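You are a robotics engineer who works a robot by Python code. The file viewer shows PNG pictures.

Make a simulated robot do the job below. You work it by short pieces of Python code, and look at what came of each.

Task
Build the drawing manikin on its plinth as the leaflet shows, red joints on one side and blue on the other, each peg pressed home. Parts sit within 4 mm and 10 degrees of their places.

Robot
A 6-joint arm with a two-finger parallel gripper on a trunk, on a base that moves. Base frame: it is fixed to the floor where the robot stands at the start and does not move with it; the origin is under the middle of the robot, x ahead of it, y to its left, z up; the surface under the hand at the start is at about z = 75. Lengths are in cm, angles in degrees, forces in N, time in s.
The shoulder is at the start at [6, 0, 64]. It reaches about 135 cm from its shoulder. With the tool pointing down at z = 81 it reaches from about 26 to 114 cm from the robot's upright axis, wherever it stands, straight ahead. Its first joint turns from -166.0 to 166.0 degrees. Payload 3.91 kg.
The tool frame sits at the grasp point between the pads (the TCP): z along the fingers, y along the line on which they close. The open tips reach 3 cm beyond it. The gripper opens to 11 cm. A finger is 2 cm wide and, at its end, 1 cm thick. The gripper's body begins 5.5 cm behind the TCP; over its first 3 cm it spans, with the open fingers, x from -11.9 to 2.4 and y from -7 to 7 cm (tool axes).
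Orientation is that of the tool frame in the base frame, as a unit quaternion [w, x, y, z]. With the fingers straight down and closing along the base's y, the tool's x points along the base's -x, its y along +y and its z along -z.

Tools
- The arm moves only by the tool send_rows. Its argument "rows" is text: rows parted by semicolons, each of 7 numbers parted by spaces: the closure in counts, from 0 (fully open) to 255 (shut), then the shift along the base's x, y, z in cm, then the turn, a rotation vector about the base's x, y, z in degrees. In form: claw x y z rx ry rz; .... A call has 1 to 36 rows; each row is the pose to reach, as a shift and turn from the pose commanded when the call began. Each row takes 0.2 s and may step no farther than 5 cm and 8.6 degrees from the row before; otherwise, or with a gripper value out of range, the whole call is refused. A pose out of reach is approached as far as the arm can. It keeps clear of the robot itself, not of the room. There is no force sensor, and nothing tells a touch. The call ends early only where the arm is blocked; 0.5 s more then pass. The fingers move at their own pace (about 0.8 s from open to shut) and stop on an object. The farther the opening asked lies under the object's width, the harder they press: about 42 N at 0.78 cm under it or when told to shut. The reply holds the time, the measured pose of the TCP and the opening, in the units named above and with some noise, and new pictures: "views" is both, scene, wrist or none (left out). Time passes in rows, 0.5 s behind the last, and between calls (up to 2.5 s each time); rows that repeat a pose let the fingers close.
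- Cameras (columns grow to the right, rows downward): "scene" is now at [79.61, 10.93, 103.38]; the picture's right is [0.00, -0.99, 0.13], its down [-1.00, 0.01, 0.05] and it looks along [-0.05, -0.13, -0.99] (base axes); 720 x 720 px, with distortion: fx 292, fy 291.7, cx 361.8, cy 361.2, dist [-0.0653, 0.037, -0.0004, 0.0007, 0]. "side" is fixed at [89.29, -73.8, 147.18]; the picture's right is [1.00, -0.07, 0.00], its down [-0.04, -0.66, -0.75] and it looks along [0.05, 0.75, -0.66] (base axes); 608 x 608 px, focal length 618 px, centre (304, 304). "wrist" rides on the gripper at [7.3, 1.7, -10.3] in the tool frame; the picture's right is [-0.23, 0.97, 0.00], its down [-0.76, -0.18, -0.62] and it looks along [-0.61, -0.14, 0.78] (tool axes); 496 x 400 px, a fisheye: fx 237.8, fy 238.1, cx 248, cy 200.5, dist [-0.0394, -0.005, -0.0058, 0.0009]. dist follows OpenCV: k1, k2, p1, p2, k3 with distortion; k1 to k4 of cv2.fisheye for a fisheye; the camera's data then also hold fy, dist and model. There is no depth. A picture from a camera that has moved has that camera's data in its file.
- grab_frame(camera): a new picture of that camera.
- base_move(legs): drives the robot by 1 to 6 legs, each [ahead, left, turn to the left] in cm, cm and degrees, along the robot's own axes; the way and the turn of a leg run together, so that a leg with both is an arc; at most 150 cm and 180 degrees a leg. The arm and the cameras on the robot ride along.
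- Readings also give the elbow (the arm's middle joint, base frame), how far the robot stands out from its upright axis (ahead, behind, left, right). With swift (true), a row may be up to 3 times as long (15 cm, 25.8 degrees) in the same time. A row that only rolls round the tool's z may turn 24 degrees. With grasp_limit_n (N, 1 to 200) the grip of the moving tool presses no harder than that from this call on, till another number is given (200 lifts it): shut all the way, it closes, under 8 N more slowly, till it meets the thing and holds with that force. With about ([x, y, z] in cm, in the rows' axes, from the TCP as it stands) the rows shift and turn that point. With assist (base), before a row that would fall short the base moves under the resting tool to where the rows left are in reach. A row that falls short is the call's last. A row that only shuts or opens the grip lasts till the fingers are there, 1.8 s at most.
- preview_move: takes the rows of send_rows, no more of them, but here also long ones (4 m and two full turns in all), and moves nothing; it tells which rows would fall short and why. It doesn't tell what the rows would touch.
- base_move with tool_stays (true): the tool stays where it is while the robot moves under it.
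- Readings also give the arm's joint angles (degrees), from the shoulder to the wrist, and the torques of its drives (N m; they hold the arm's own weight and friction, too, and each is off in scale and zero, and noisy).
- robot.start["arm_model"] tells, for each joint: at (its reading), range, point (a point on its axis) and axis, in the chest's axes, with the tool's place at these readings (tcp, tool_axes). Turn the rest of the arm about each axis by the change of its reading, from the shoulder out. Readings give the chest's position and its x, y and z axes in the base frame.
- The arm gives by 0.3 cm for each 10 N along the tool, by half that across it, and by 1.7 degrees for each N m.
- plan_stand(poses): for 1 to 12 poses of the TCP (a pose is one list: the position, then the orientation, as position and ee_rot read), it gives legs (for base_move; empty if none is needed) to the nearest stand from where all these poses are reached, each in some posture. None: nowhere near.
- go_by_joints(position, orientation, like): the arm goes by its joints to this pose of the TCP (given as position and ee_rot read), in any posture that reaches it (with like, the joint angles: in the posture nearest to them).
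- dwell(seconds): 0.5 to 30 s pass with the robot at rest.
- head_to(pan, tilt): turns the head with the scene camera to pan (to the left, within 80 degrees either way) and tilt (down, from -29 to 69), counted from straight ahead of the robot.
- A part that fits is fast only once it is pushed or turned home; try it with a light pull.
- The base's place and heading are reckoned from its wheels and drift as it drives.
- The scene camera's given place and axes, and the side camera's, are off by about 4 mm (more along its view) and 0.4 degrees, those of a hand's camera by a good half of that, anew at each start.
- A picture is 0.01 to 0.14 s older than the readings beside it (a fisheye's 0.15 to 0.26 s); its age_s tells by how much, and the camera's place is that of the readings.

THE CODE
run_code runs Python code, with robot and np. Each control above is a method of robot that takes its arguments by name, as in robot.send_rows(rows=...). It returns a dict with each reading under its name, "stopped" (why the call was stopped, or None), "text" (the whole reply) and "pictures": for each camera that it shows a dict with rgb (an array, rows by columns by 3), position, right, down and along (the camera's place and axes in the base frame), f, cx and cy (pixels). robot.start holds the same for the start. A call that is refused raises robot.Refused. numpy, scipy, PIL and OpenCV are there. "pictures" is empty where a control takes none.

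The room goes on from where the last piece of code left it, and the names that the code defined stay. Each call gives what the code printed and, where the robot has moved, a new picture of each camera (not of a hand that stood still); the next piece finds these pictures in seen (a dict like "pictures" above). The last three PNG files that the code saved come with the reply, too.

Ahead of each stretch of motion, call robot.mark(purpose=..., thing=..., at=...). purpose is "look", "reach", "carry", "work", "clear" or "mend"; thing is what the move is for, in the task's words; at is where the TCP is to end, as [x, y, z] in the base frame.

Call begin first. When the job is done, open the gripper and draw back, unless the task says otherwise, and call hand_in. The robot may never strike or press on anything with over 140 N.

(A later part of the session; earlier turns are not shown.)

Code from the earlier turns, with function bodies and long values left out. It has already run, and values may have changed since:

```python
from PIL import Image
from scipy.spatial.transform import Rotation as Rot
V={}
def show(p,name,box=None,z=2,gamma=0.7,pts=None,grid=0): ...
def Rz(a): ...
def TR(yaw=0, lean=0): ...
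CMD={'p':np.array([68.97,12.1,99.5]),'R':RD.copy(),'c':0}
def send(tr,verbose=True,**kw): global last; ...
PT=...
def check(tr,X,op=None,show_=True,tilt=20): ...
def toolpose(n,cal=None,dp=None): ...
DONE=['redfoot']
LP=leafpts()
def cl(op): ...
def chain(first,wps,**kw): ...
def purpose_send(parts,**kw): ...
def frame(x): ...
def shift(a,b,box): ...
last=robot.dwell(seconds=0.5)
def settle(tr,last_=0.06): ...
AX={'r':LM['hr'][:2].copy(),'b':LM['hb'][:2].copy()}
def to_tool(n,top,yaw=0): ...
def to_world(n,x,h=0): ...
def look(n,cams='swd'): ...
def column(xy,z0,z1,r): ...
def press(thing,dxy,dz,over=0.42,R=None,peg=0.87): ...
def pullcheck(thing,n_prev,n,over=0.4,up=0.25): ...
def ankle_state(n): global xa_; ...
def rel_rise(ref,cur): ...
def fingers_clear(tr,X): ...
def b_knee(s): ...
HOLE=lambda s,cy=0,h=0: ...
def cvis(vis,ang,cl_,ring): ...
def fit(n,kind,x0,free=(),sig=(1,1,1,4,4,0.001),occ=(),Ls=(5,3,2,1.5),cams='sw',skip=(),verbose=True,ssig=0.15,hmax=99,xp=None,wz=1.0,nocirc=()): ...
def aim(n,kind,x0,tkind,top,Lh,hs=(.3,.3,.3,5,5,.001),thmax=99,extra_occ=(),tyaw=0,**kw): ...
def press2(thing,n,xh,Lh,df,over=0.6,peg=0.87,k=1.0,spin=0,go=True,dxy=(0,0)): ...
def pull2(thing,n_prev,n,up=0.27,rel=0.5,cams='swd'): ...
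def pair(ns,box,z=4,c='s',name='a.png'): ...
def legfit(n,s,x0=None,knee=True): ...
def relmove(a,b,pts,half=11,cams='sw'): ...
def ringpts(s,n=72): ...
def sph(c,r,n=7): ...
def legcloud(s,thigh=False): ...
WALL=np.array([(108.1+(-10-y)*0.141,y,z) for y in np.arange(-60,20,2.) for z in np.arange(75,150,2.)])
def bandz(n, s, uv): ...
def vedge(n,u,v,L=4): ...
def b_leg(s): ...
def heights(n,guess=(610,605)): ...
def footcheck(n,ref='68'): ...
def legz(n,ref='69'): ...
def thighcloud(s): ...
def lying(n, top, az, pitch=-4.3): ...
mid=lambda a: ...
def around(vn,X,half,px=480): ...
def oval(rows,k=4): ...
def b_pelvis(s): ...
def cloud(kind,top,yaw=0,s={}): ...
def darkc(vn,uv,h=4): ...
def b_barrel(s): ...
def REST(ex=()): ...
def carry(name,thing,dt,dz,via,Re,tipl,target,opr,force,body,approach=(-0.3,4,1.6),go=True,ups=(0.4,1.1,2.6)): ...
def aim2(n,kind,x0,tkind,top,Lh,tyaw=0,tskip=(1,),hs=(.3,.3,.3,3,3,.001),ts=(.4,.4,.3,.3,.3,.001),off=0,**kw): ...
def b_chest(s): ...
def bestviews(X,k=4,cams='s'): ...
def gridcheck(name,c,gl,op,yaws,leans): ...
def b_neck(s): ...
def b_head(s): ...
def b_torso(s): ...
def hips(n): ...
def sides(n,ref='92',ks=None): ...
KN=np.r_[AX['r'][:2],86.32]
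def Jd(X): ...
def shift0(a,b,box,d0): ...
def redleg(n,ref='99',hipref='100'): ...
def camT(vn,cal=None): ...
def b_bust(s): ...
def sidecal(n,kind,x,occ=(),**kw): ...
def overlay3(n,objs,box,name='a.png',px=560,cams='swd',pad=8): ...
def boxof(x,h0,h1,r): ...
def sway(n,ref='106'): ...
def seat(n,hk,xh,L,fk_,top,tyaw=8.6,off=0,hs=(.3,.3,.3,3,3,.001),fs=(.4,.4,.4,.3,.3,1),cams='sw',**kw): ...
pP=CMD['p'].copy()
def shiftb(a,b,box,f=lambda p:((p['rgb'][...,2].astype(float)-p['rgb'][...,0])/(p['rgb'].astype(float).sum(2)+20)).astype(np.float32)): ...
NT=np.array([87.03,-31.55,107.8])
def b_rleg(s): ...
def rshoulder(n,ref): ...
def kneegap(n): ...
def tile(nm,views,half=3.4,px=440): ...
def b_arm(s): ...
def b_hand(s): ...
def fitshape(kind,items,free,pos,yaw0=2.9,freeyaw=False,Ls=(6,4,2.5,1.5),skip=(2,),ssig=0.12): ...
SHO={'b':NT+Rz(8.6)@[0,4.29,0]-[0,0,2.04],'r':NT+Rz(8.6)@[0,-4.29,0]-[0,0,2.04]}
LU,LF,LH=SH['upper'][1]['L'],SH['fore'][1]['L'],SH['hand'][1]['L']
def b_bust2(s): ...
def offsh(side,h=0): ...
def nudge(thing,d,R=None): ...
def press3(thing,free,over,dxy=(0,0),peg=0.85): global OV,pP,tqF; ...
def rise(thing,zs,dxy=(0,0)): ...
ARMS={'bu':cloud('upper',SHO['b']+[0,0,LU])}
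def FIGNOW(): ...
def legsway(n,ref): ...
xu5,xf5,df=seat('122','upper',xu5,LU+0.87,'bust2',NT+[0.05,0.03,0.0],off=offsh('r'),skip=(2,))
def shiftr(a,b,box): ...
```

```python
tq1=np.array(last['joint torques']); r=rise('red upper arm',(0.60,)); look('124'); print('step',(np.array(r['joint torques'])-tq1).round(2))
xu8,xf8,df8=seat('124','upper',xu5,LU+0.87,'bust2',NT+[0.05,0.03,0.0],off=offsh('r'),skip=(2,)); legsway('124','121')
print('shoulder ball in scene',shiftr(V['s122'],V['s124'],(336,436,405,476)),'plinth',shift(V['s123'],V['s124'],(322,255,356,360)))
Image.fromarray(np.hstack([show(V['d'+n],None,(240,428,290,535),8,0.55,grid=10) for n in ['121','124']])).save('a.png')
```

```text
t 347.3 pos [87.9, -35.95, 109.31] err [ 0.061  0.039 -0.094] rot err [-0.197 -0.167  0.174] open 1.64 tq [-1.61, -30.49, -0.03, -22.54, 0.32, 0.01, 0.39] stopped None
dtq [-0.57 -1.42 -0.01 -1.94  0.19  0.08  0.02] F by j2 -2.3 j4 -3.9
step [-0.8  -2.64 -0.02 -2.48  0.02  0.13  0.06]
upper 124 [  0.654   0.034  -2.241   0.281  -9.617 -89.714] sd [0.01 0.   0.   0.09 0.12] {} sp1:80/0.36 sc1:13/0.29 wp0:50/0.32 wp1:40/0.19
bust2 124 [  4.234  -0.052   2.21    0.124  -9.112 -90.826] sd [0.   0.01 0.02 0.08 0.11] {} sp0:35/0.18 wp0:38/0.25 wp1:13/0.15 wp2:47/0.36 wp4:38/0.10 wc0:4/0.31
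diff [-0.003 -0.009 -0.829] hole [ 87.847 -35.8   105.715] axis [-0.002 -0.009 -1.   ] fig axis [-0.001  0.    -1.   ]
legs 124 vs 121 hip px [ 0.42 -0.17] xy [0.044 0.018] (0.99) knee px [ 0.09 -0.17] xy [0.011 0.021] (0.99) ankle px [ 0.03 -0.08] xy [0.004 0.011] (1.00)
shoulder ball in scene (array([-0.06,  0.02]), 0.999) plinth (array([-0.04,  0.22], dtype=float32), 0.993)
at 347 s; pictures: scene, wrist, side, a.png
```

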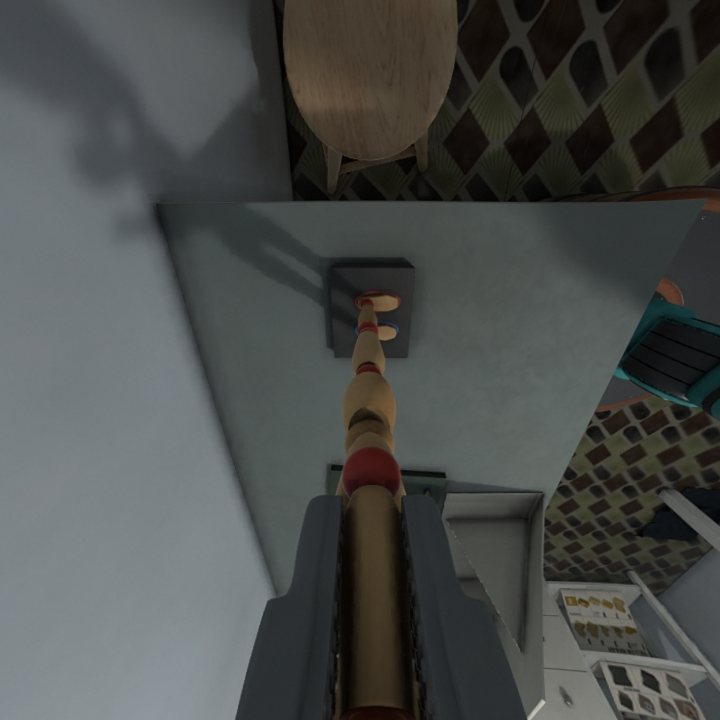

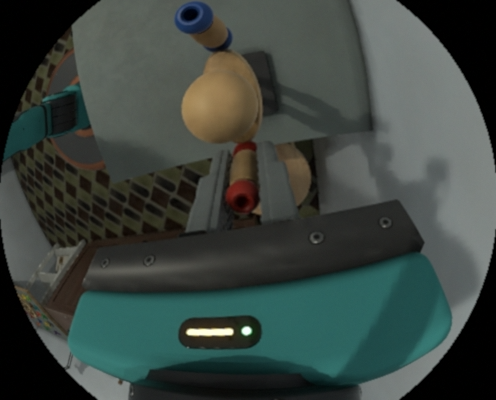

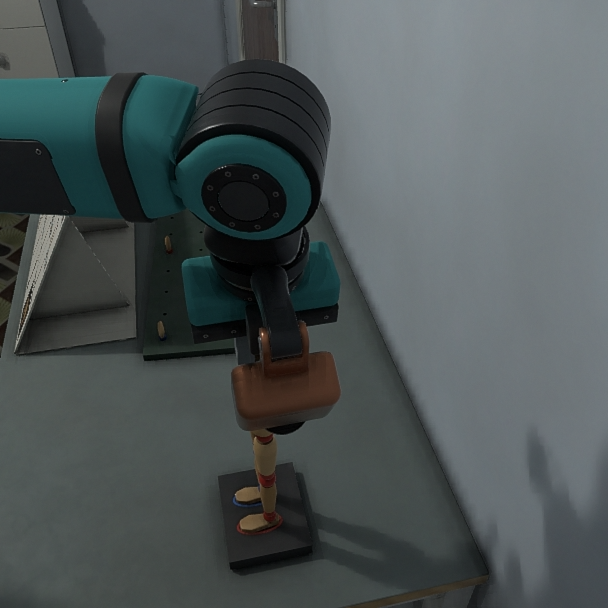

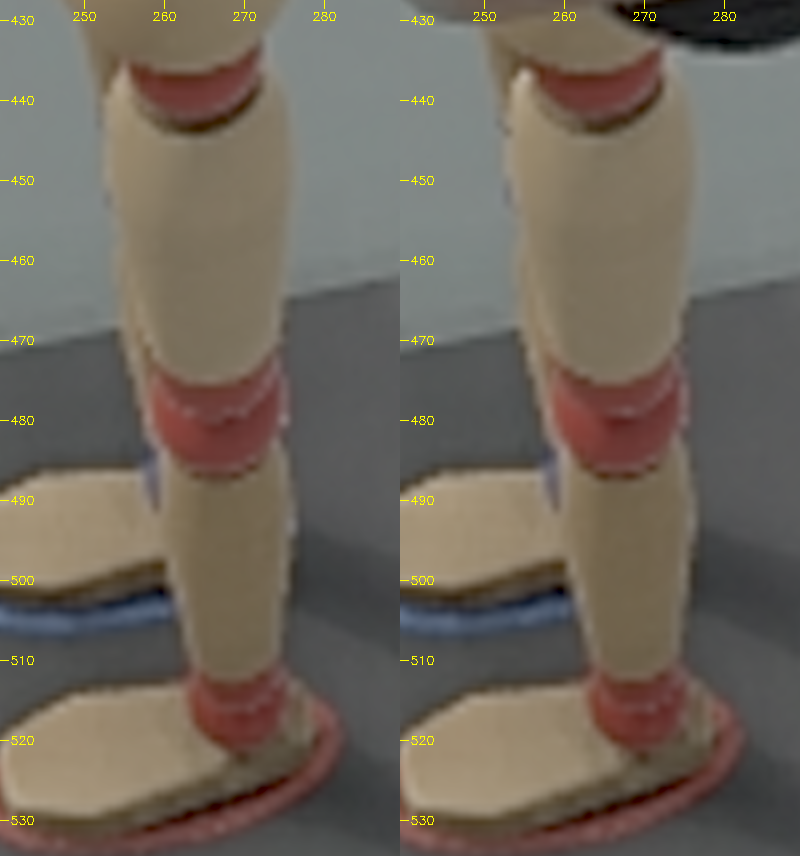

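```python
DONE.append('redupper'); SHO['r']=np.array([87.78,-35.72,105.74]); SHO['b']=np.array([86.36,-27.26,105.77])
ARMS['ru']=cloud('upper',SHO['r']+[0,0,LU]); ARMS['bu']=cloud('upper',SHO['b']+[0,0,LU])
R0=CMD['R']; p=pP+[0,0,0.47]; c=cl(3.2); c2=cl(2.8); ax=-R0[:,2]
rel=[(p,R0,c),(p,R0,c),(p+[0,0,1.0],R0,c),(p+[0,-0.1,3.4],R0,c)]
Ru=TR(-87.1,-10); Xg=np.array(PT['bluefore'][:3])-[0,0,2.2]; pg=Xg-Ru@np.array([0,0,1.5])
tr=settle(chain(rel,[(p+[-0.2,-0.1,6.3],R0,c),((84.5,-32,117.6),R0,c),((80.5,-15,115),TR(-83,-10),c2),((77,18,98),TR(-86,-10),c2),(pg+[0,-1.0,6.0],Ru,c2),(pg+[0,0,2.6],Ru,c2,3),(pg,Ru,c2,1.8)],v=4.4))
UR=cloud('fore',np.array(PT['bluefore'][:3]))
g=np.mgrid[66:88:0.5,-3:42:0.5].reshape(2,-1).T; TRAY=np.c_[g,np.full(len(g),76.36)]
ws=[check(tr[1:],X) for X in(FIGNOW(),WALL,LP,REST(['bluefore']),UR,TRAY)]; print(len(tr))
if min(min(w.values()) for w in ws)>=0.45:
    r=purpose_send([(('clear','red upper arm'),tr[:5]),(('reach','blue forearm'),tr[5:])]); look('125')
    xu,su,E=fit('125','fore',to_tool('125',np.array(PT['bluefore'][:3]),2.9),sig=(.5,.5,.3,.3,.3,.001),skip=(2,),Ls=(9,5,2,1.5))
    print(to_world('125',xu)[0], 'contact in tool',frame(xu)[0]+frame(xu)[1][:,2]*2.2); overlay3('125',[('fore',xu)],boxof(xu,0,5,1.1),cams='sw'); sway('125','119')
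```

```text
rows 28 {'fore': 14.4, 'wrist': 13.9, 'body': 3.2, 'neck': 6.1, 'wcam': 7.4, 'scam': 5.2, 'brk': 8.7, 'fing': 0.6} q end [-50.  22.   0.  91.   8.  60. 134.] j6 max 103.0 j7 71.0 134.0
rows 28 {'fore': 25.3, 'wrist': 18.6, 'body': 16.7, 'neck': 20.1, 'wcam': 20.3, 'scam': 20.4, 'brk': 22.1, 'fing': 20.8} q end [-50.  22.   0.  91.   8.  60. 134.] j6 max 103.0 j7 71.0 134.0
rows 28 {'fore': 3.6, 'wrist': 11.6, 'body': 9.9, 'neck': 13.7, 'wcam': 17.4, 'scam': 12.9, 'brk': 14.8, 'fing': 12.2} q end [-50.  22.   0.  91.   8.  60. 134.] j6 max 103.0 j7 71.0 134.0
rows 28 {'fore': 18.9, 'wrist': 17.6, 'body': 9.0, 'neck': 12.2, 'wcam': 16.0, 'scam': 2.7, 'brk': 9.9, 'fing': 9.5} q end [-50.  22.   0.  91.   8.  60. 134.] j6 max 103.0 j7 71.0 134.0
rows 28 {'fore': 19.3, 'wrist': 15.4, 'body': 4.7, 'neck': 7.6, 'wcam': 9.1, 'scam': 6.7, 'brk': 10.2, 'fing': 0.7} q end [-50.  22.   0.  91.   8.  60. 134.] j6 max 103.0 j7 71.0 134.0
rows 28 {'fore': 22.2, 'wrist': 19.3, 'body': 8.7, 'neck': 11.9, 'wcam': 13.5, 'scam': 4.9, 'brk': 12.8, 'fing': 0.6} q end [-50.  22.   0.  91.   8.  60. 134.] j6 max 103.0 j7 71.0 134.0
29
t 348.8 pos [87.73, -36.11, 115.19] err [ 0.026 -0.021  0.032] rot err [-0.36  -0.166  0.014] open 3.15 tq [-1.24, -28.4, -0.09, -20.24, 0.15, 0.05, 0.37] stopped None
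t 354.6 pos [75.07, 36.65, 79.98] err [ 0.025  0.033 -0.088] rot err [-0.089 -0.271  0.169] open 2.81 tq [-0.85, -44.24, -0.11, -19.97, 0.08, -0.19, 0.33] stopped None
fore 125 [  0.302  -0.088  -0.703   0.143 -10.07  -89.865] sd [0.01 0.   0.   0.06 0.12] {} sp0:70/0.18 sp1:99/0.22 sc0:33/0.21 sc1:12/0.12 wp0:67/0.44 wp1:67/0.16
[74.925 36.742 80.829] contact in tool [-0.083 -0.094  1.463]
sway 125 vs 119 rsh px [0.15 1.34] xy [ 0.011 -0.161] (0.71) hip px [-0.11 -0.03] xy [-0.011  0.005] (1.00) knee px [ 0.01 -0.02] xy [0.002 0.003] (1.00)
at 355 s; pictures: scene, wrist, side, a.png
```

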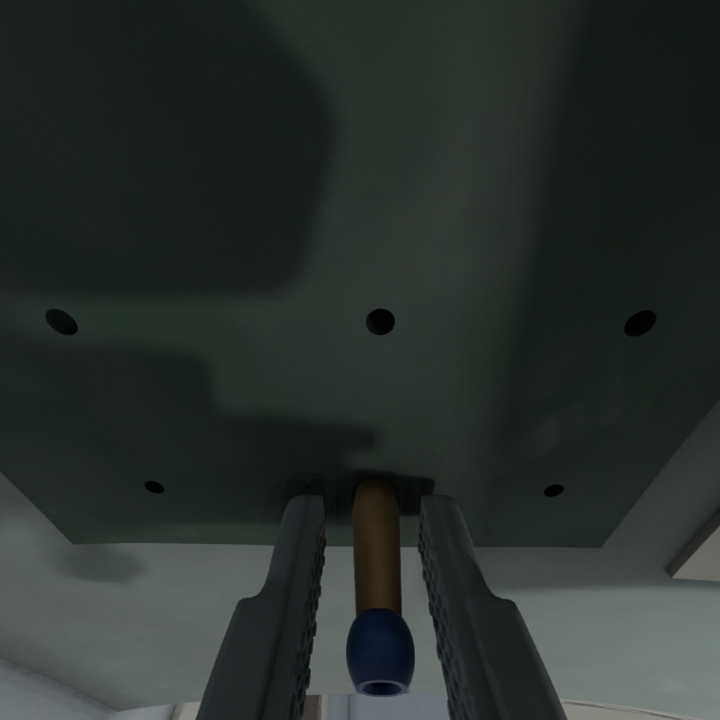

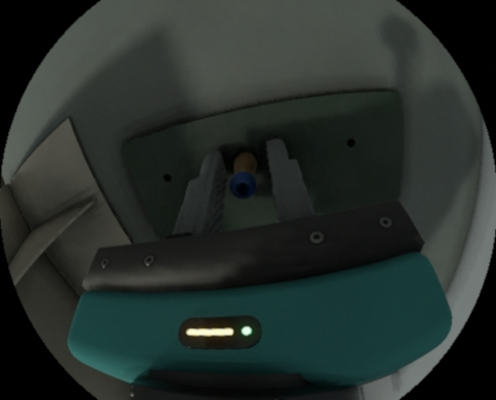

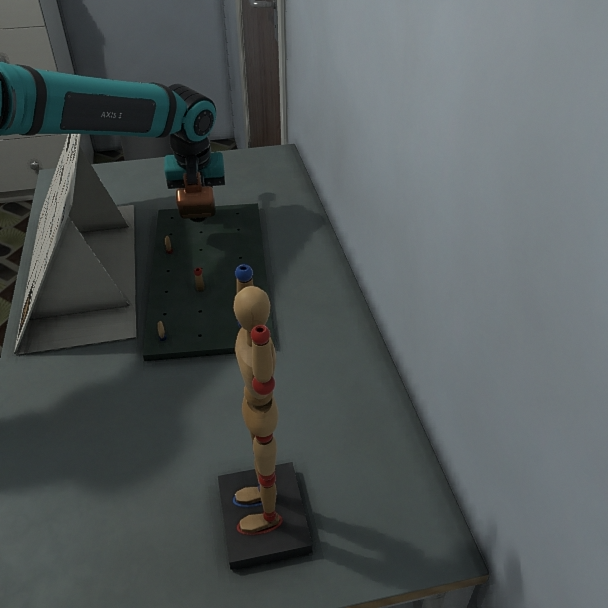

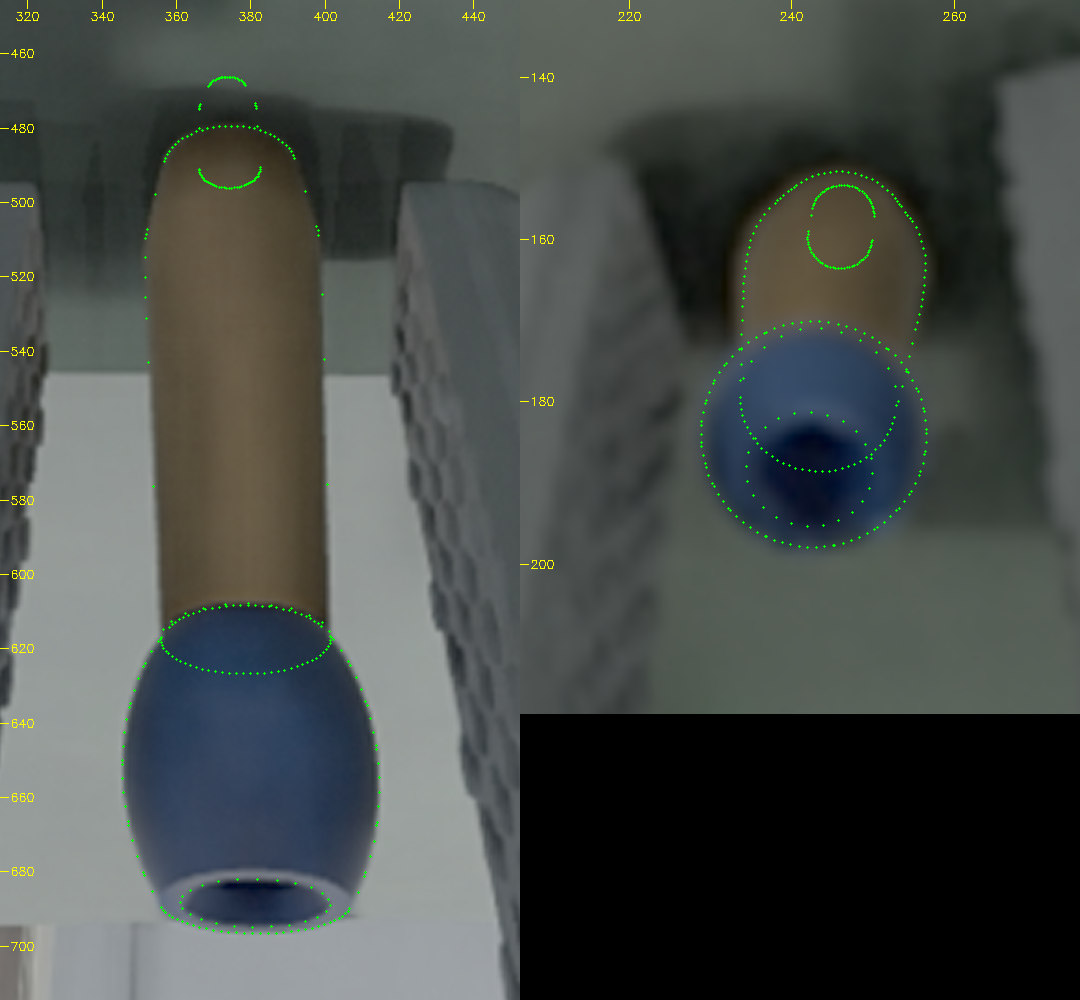

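```python
tt,RR=frame(xu); dt=np.array([-0.04,-0.11,0.0]); tipl=tt+RR[:,2]*(LF+0.87)-dt; tipl[1]=0
Re=TR(-81.4,-10); ELB={k:v+[0,0,LU] for k,v in SHO.items()}; tgt=ELB['b']+[-0.03,0.14,0.8]
tr=carry('bluefore','blue forearm',dt,0,[(np.array([0.0,-0.1,3.4]),None),(np.array([77,26,94.]),None),(np.array([82,-2,112.5]),TR(-84,-10)),(np.array([85,-17,118.5]),Re)],Re,tipl,tgt,(1.15,1.55),20,FIGNOW(),approach=(-0.4,3.0,1.2))
look('126')
x0_=xu.copy(); x0_[:3]-=dt; x0_[1]=0.02
def seat2(n,hk,xh,L,fk_,top,hs=(.3,.3,.3,3,3,.001),fs=(.4,.4,.4,.4,.4,.001),hskip=()):
    a,_,E=fit(n,hk,xh,sig=hs,Ls=(4,2,1.5),skip=hskip)
    b,_,E=fit(n,fk_,to_tool(n,top,8.6),sig=fs,occ=[(hk,a)],Ls=(7,4,2,1.5),skip=(2,))
    tw,Rw=to_world(n,a,L); hw,Rh=to_world(n,b); print('diff',tw-hw,'hole',hw,'axis',Rw[:,2],'yaw %.1f'%np.degrees(np.arctan2(-Rw[0,1],Rw[1,1])),'target axis',Rh[:,2])
    overlay3(n,[(fk_,b),(hk,a)],boxof(a,L-2.5,L+3,1.2),cams='sw',px=700); return a,b,tw-hw
xu5,xf5,df=seat2('126','fore',x0_,LF+0.87,'upper',ELB['b'])
```

```text
rows 32 {'fore': 20.5, 'wrist': 20.3, 'body': 9.8, 'neck': 13.1, 'wcam': 15.2, 'scam': 6.6, 'brk': 14.7, 'fing': 2.2} q end [  3.   4.   0.  76.  10. 102.  80.] j6 max 103.0 j7 80.0 134.0
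rows 32 {'fore': 25.6, 'wrist': 19.2, 'body': 16.8, 'neck': 20.2, 'wcam': 20.4, 'scam': 20.5, 'brk': 22.2, 'fing': 21.9} q end [  3.   4.   0.  76.  10. 102.  80.] j6 max 103.0 j7 80.0 134.0
rows 32 {'fore': 3.6, 'wrist': 11.5, 'body': 9.9, 'neck': 13.8, 'wcam': 17.7, 'scam': 14.0, 'brk': 15.3, 'fing': 12.8} q end [  3.   4.   0.  76.  10. 102.  80.] j6 max 103.0 j7 80.0 134.0
rows 32 {'fore': 18.9, 'wrist': 17.6, 'body': 9.0, 'neck': 12.2, 'wcam': 15.9, 'scam': 2.6, 'brk': 9.8, 'fing': 10.4} q end [  3.   4.   0.  76.  10. 102.  80.] j6 max 103.0 j7 80.0 134.0
held [np.float64(0.6), np.float64(10.3)] target [ 86.361 -27.325 116.946]
t 356.7 pos [75.02, 36.63, 79.99] err [ 0.082  0.057 -0.071] rot err [-0.344 -0.028  0.108] open 1.39 tq [-0.94, -44.68, 0.14, -20.1, 0.05, -0.16, 0.34] stopped None
t 362.9 pos [86.42, -27.36, 116.96] err [ 0.059 -0.035  0.014] rot err [-0.227 -0.127  0.102] open 1.39 tq [-1.34, -27.24, 0.01, -19.8, 0.07, -0.11, 0.38] stopped None
fore 126 [  0.456   0.003  -0.725  -0.005 -10.998 -89.865] sd [0.01 0.   0.   0.07 0.14] {} sp0:42/0.49 sp1:90/0.21 sp2:39/0.13 sc0:10/0.49 sc1:13/0.27 wp0:50/0.39 wp1:30/0.69
upper 126 [ -0.689  -0.104   5.28    0.021  -9.693 -89.9  ] sd [0.02 0.   0.02 0.12 0.28] {} sp0:70/0.08 sp1:25/0.26 sc0:18/0.23 sc1:8/0.07 wp0:11/0.02 wp1:50/0.17
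diff [0.107 0.013 0.812] hole [ 86.326 -27.226 111.574] axis [ 0.003 -0.022 -1.   ] yaw 8.6 target axis [-0.001  0.001 -1.   ]
at 363 s; pictures: scene, wrist, side, a.png
```

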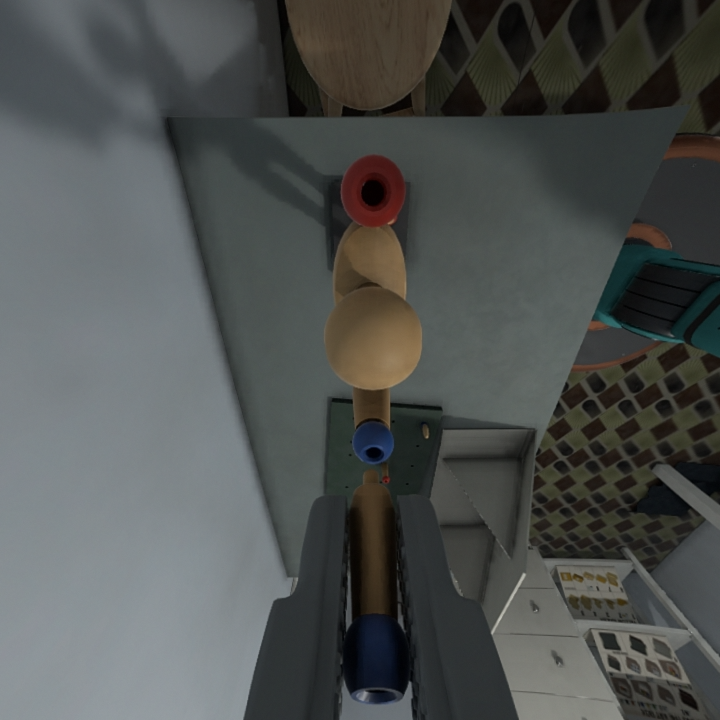

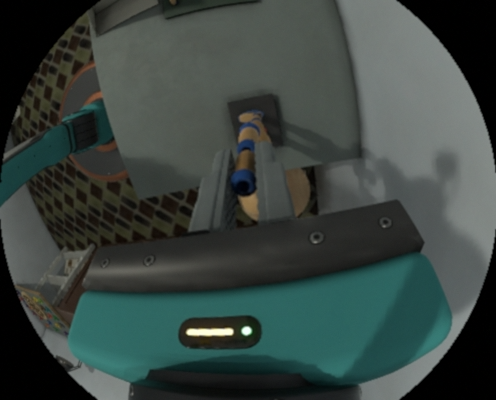

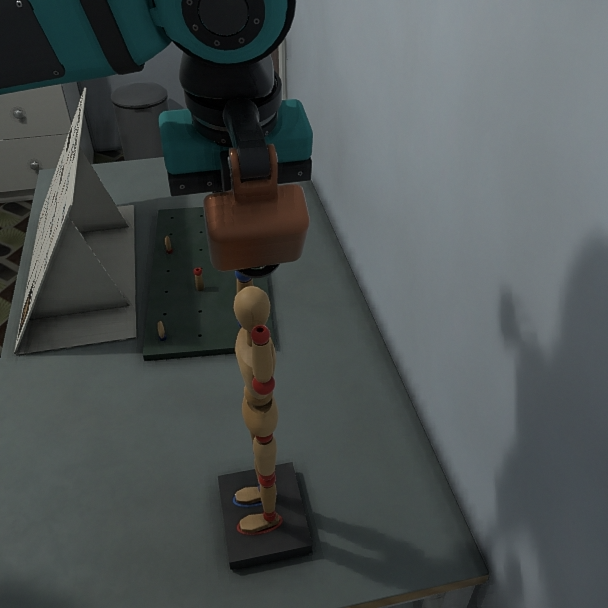

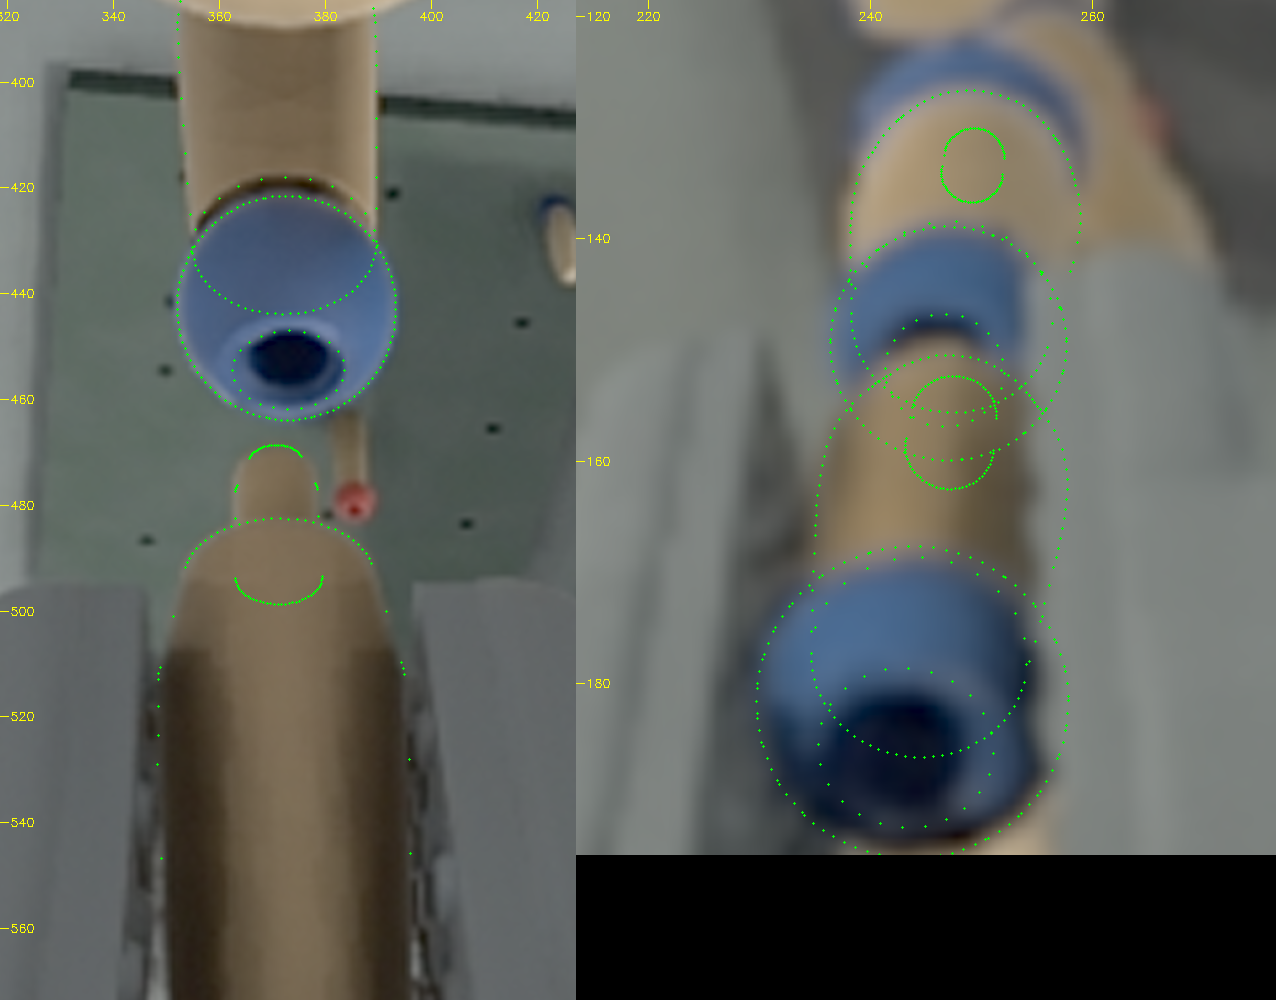

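```python
def nudge2(thing,n,xh,Lh,d,k=0.8,spin=0):
    t,R=toolpose(n); tt,RR=frame(xh); tip=tt+RR[:,2]*Lh; a=R@RR[:,2]; Q=Rz(spin)@Rot.from_rotvec(np.cross(a,[0,0,-1.])*k).as_matrix()
    R0=CMD['R']; R1=Q@R0; dd=np.array(d)+R0@tip-R1@tip; print('move',dd,'turn',np.degrees(Rot.from_matrix(Q).as_rotvec())); return nudge(thing,dd,R1)
r=nudge2('blue forearm','126',xu5,LF+0.87,[-0.08,-0.02,-0.55],k=0.75); look('127')
xu5,xf5,df=seat2('127','fore',xu5,LF+0.87,'upper',ELB['b']); legsway('127','126')
```

```text
move [-0.069 -0.093 -0.554] turn [0.926 0.14  0.   ]
t 363.6 pos [86.29, -27.44, 116.48] err [-0.002 -0.022  0.088] rot err [-0.117  0.045  0.203] open 1.39 tq [-1.36, -26.86, -0.11, -19.99, 0.01, -0.09, 0.38] stopped None
fore 127 [  0.425   0.003  -0.752   0.005 -10.414 -89.865] sd [0.01 0.   0.   0.07 0.13] {} sp0:58/0.38 sp1:94/0.20 sp2:35/0.49 sc0:28/0.27 sc1:13/0.33 wp0:50/0.57 wp1:36/0.64
upper 127 [ -0.684   0.071   4.774   0.02  -10.708 -89.946] sd [0.02 0.   0.02 0.14 0.29] {} sp0:59/0.12 sp1:23/0.19 sc0:18/0.18 sc1:11/0.12 wp0:2/0.86 wp1:43/0.40
diff [-0.08   0.078  0.335] hole [ 86.285 -27.264 111.704] axis [-0.003  0.006 -1.   ] yaw 8.5 target axis [-0.003  0.001 -1.   ]
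legs 127 vs 126 hip px [ 0. -0.] xy [0. 0.] (1.00) knee px [0.   0.01] xy [ 0.    -0.002] (1.00) ankle px [-0.    0.02] xy [-0.    -0.002] (1.00)
at 364 s; pictures: scene, wrist, side, a.png
```

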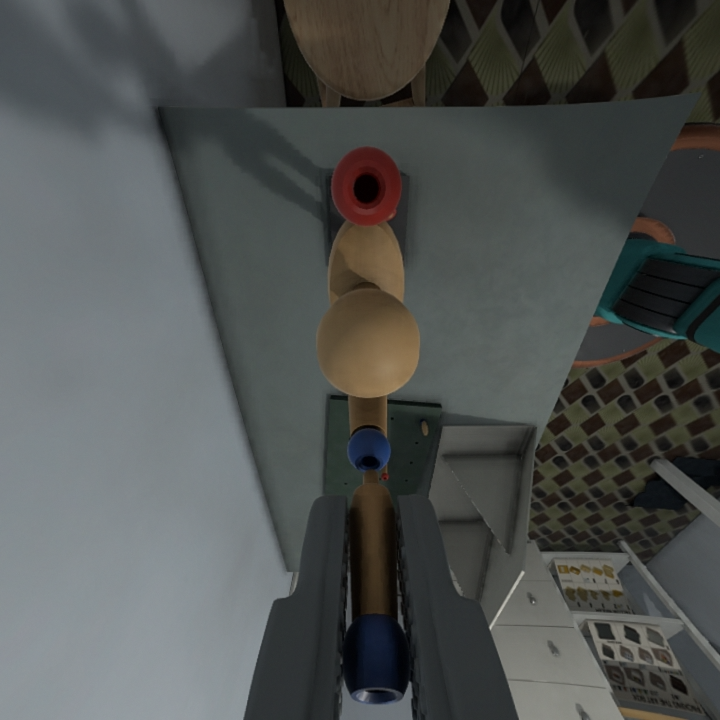

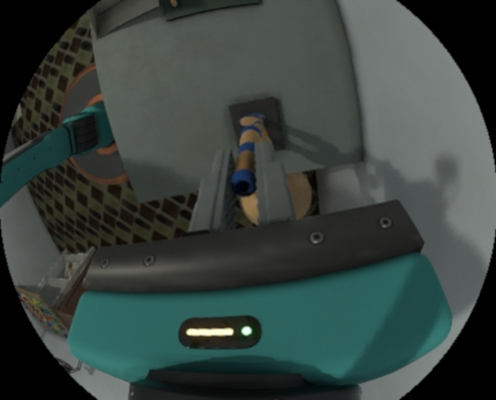

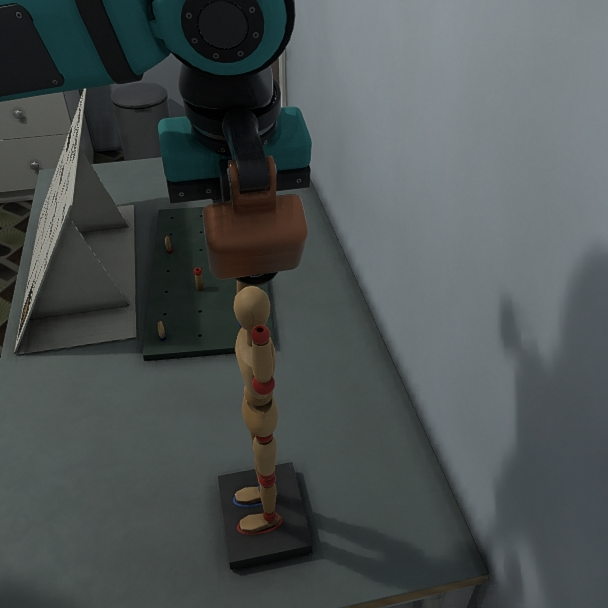

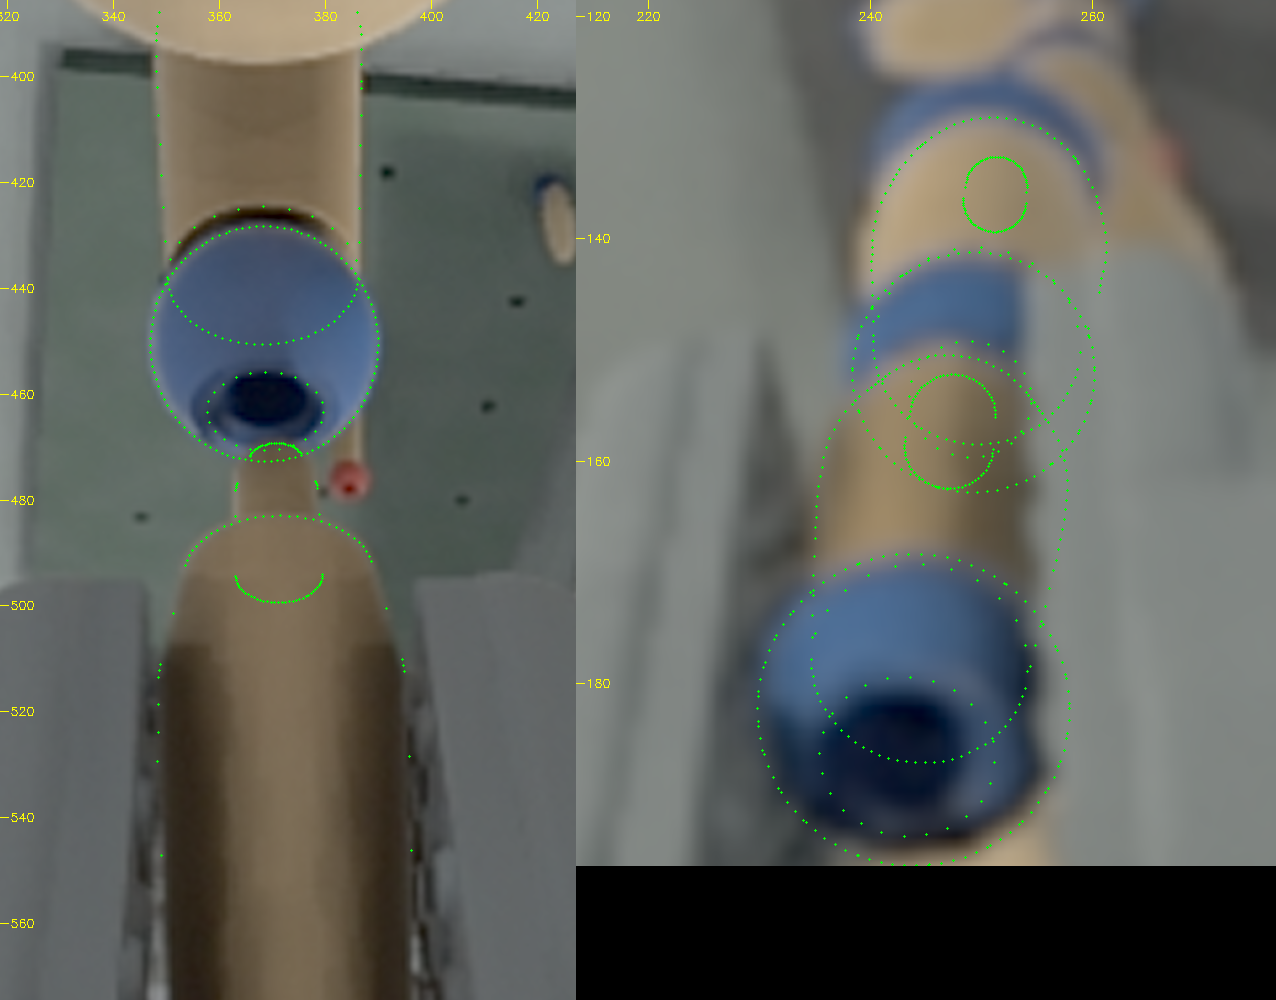

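```python
def press3(thing,free,over,dxy=(0,0),peg=0.85):
    global pP,tqF,OV
    tqF=np.array(last['joint torques']); R=CMD['R']; p0=CMD['p'].copy(); dz=free+peg; OV=over
    zs=[free*0.55,free+0.25,free+0.62,dz+over*0.45,dz+over]
    tr=[(p0+np.r_[np.array(dxy),-z],R,255) for i,z in enumerate(zs)]
    robot.mark(purpose='work',thing=thing,at=[float(x) for x in (p0-[0,0,dz]).round(1)])
    r=send(tr); pP=CMD['p'].copy(); dq=np.array(r['joint torques'])-tqF; print('dtq',dq.round(2),'F by j2 %.1f j4 %.1f'%(dq[1]/0.62,dq[3]/0.5)); return r
def elbow(n,ref):
    try: s,cc=shift0(V['d'+ref],V['d'+n],(247,321,274,349),(0,0)); print('red elbow px',s.round(2),'xy',np.linalg.solve(Jd(ELB['r'])[:,:2],s).round(3),cc)
    except Exception: print('elbow fail')
r=press3('blue forearm',0.32,0.38,(0.07,-0.06)); look('128')
xu5,xf5,df=seat2('128','fore',xu5,LF+0.87,'upper',ELB['b'],hskip=(2,)); legsway('128','127'); elbow('128','127')
```

```text
t 364.9 pos [86.34, -27.39, 115.28] err [-0.022  0.088  0.438] rot err [-0.266 -0.128  0.189] open 1.39 tq [-0.98, -20.73, 0.0, -15.92, -0.17, -0.14, 0.34] stopped None
dtq [ 0.38  6.13  0.11  4.07 -0.18 -0.05 -0.04] F by j2 9.9 j4 8.1
fore 128 [  0.429   0.005  -0.748   0.068 -10.126 -89.865] sd [0.01 0.   0.   0.08 0.14] {} sp0:56/0.30 sp1:97/0.32 sc0:29/0.15 sc1:13/0.36 wp0:50/0.57 wp1:41/0.41
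upper 128 [ -0.375   0.008   3.601  -0.1   -10.734 -89.874] sd [0.02 0.   0.02 0.15 0.33] {} sp0:36/0.14 sp1:21/0.13 sc1:12/0.09 wp0:4/0.54 wp1:49/0.15
diff [-0.013  0.032 -0.878] hole [ 86.199 -27.154 111.596] axis [-0.001  0.008 -1.   ] yaw 8.6 target axis [ 0.003 -0.002 -1.   ]
legs 128 vs 127 hip px [-0.38 -0.29] xy [-0.039  0.04 ] (0.99) knee px [-0.13 -0.19] xy [-0.014  0.026] (0.99) ankle px [ 0.01 -0.09] xy [0.002 0.012] (1.00)
red elbow px [-1.2  -1.46] xy [-0.097  0.184] 0.985
at 365 s; pictures: scene, wrist, side, a.png
```

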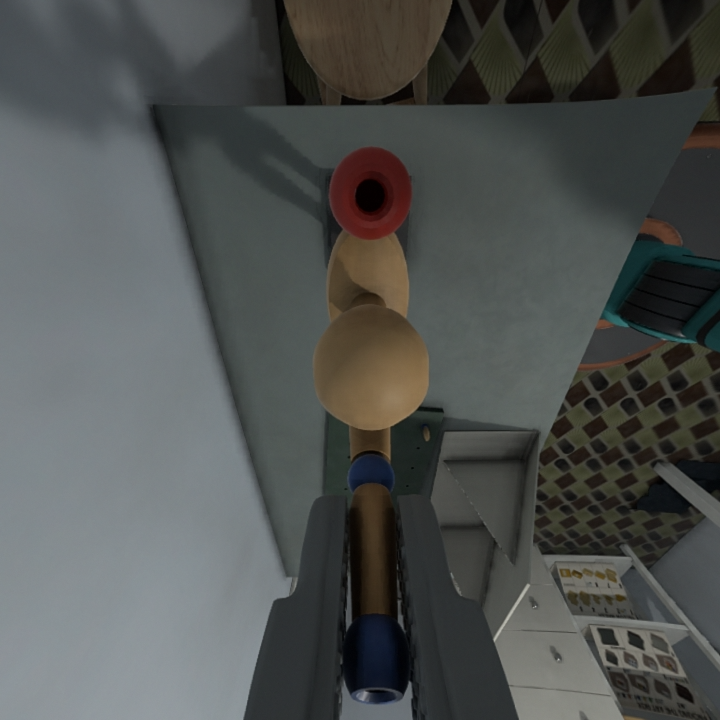

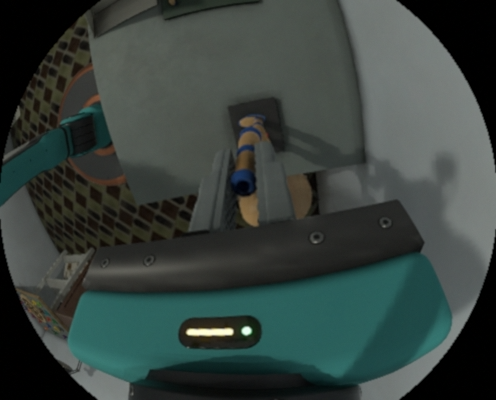

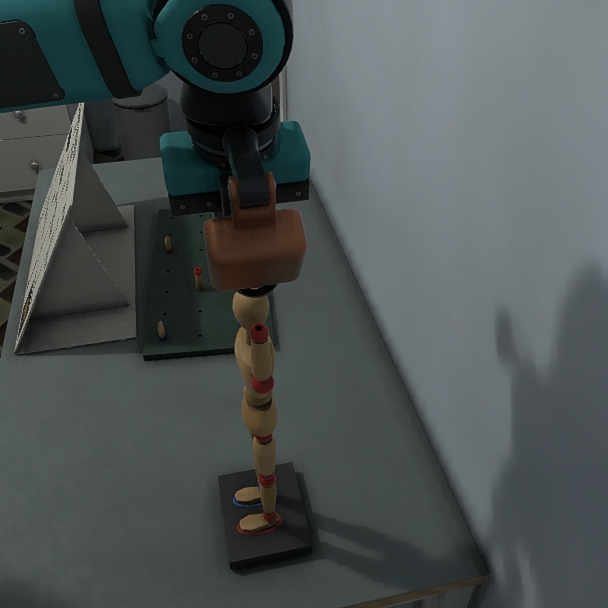

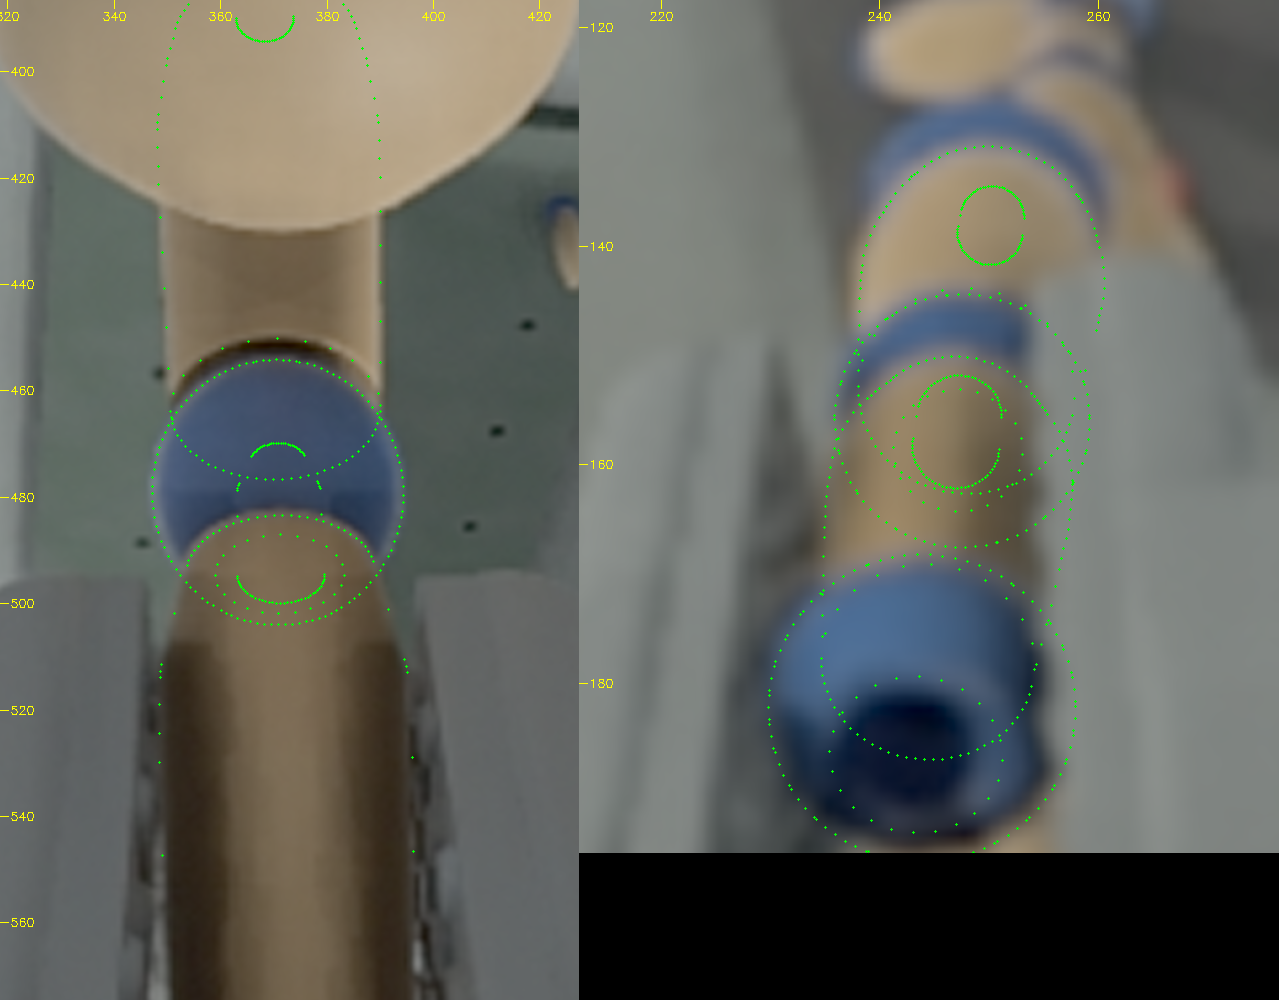

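```python
r=rise('blue forearm',(0.36,0.5,0.55),(0,-0.04)); look('129')
xu8,xf8,df8=seat2('129','fore',xu5,LF+0.87,'upper',ELB['b'],hskip=(2,)); legsway('129','127'); elbow('129','127')
print('elbow ball in scene',shiftb(V['s128'],V['s129'],(342,446,400,478)),'plinth/tray',shift(V['s128'],V['s129'],(400,400,450,480)))
```

```text
t 366.1 pos [86.32, -27.48, 115.34] err [-0.042  0.038 -0.052] rot err [-0.439  0.021  0.206] open 1.39 tq [-1.7, -30.08, 0.04, -22.85, 0.81, 0.1, 0.32] stopped None
dtq [-0.34 -3.22  0.15 -2.86  0.8   0.19 -0.06] F by j2 -5.2 j4 -5.7
fore 129 [  0.431   0.005  -0.746   0.097 -10.26  -89.865] sd [0.01 0.   0.   0.08 0.15] {} sp0:55/0.29 sp1:95/0.37 sc0:30/0.19 sc1:13/0.30 wp0:50/0.48 wp1:41/0.44
upper 129 [ -0.368   0.004   3.628   0.016 -10.506 -89.916] sd [0.02 0.   0.02 0.15 0.31] {} sp0:36/0.12 sp1:22/0.26 sc1:12/0.10 wp0:4/0.32 wp1:48/0.12
diff [-0.01   0.009 -0.855] hole [ 86.271 -27.223 111.623] axis [-0.003  0.004 -1.   ] yaw 8.6 target axis [-0.001 -0.    -1.   ]
legs 129 vs 127 hip px [-0.19 -0.62] xy [-0.018  0.08 ] (0.99) knee px [-0.17 -0.42] xy [-0.018  0.056] (0.99) ankle px [-0.01 -0.14] xy [-0.001  0.018] (0.99)
red elbow px [ 0.09 -0.41] xy [0.008 0.049] 0.988
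elbow ball in scene (array([ 0.07, -0.17]), 0.999) plinth/tray (array([-0.84, -0.29], dtype=float32), 0.957)
at 366 s; pictures: scene, wrist, side, a.png
```

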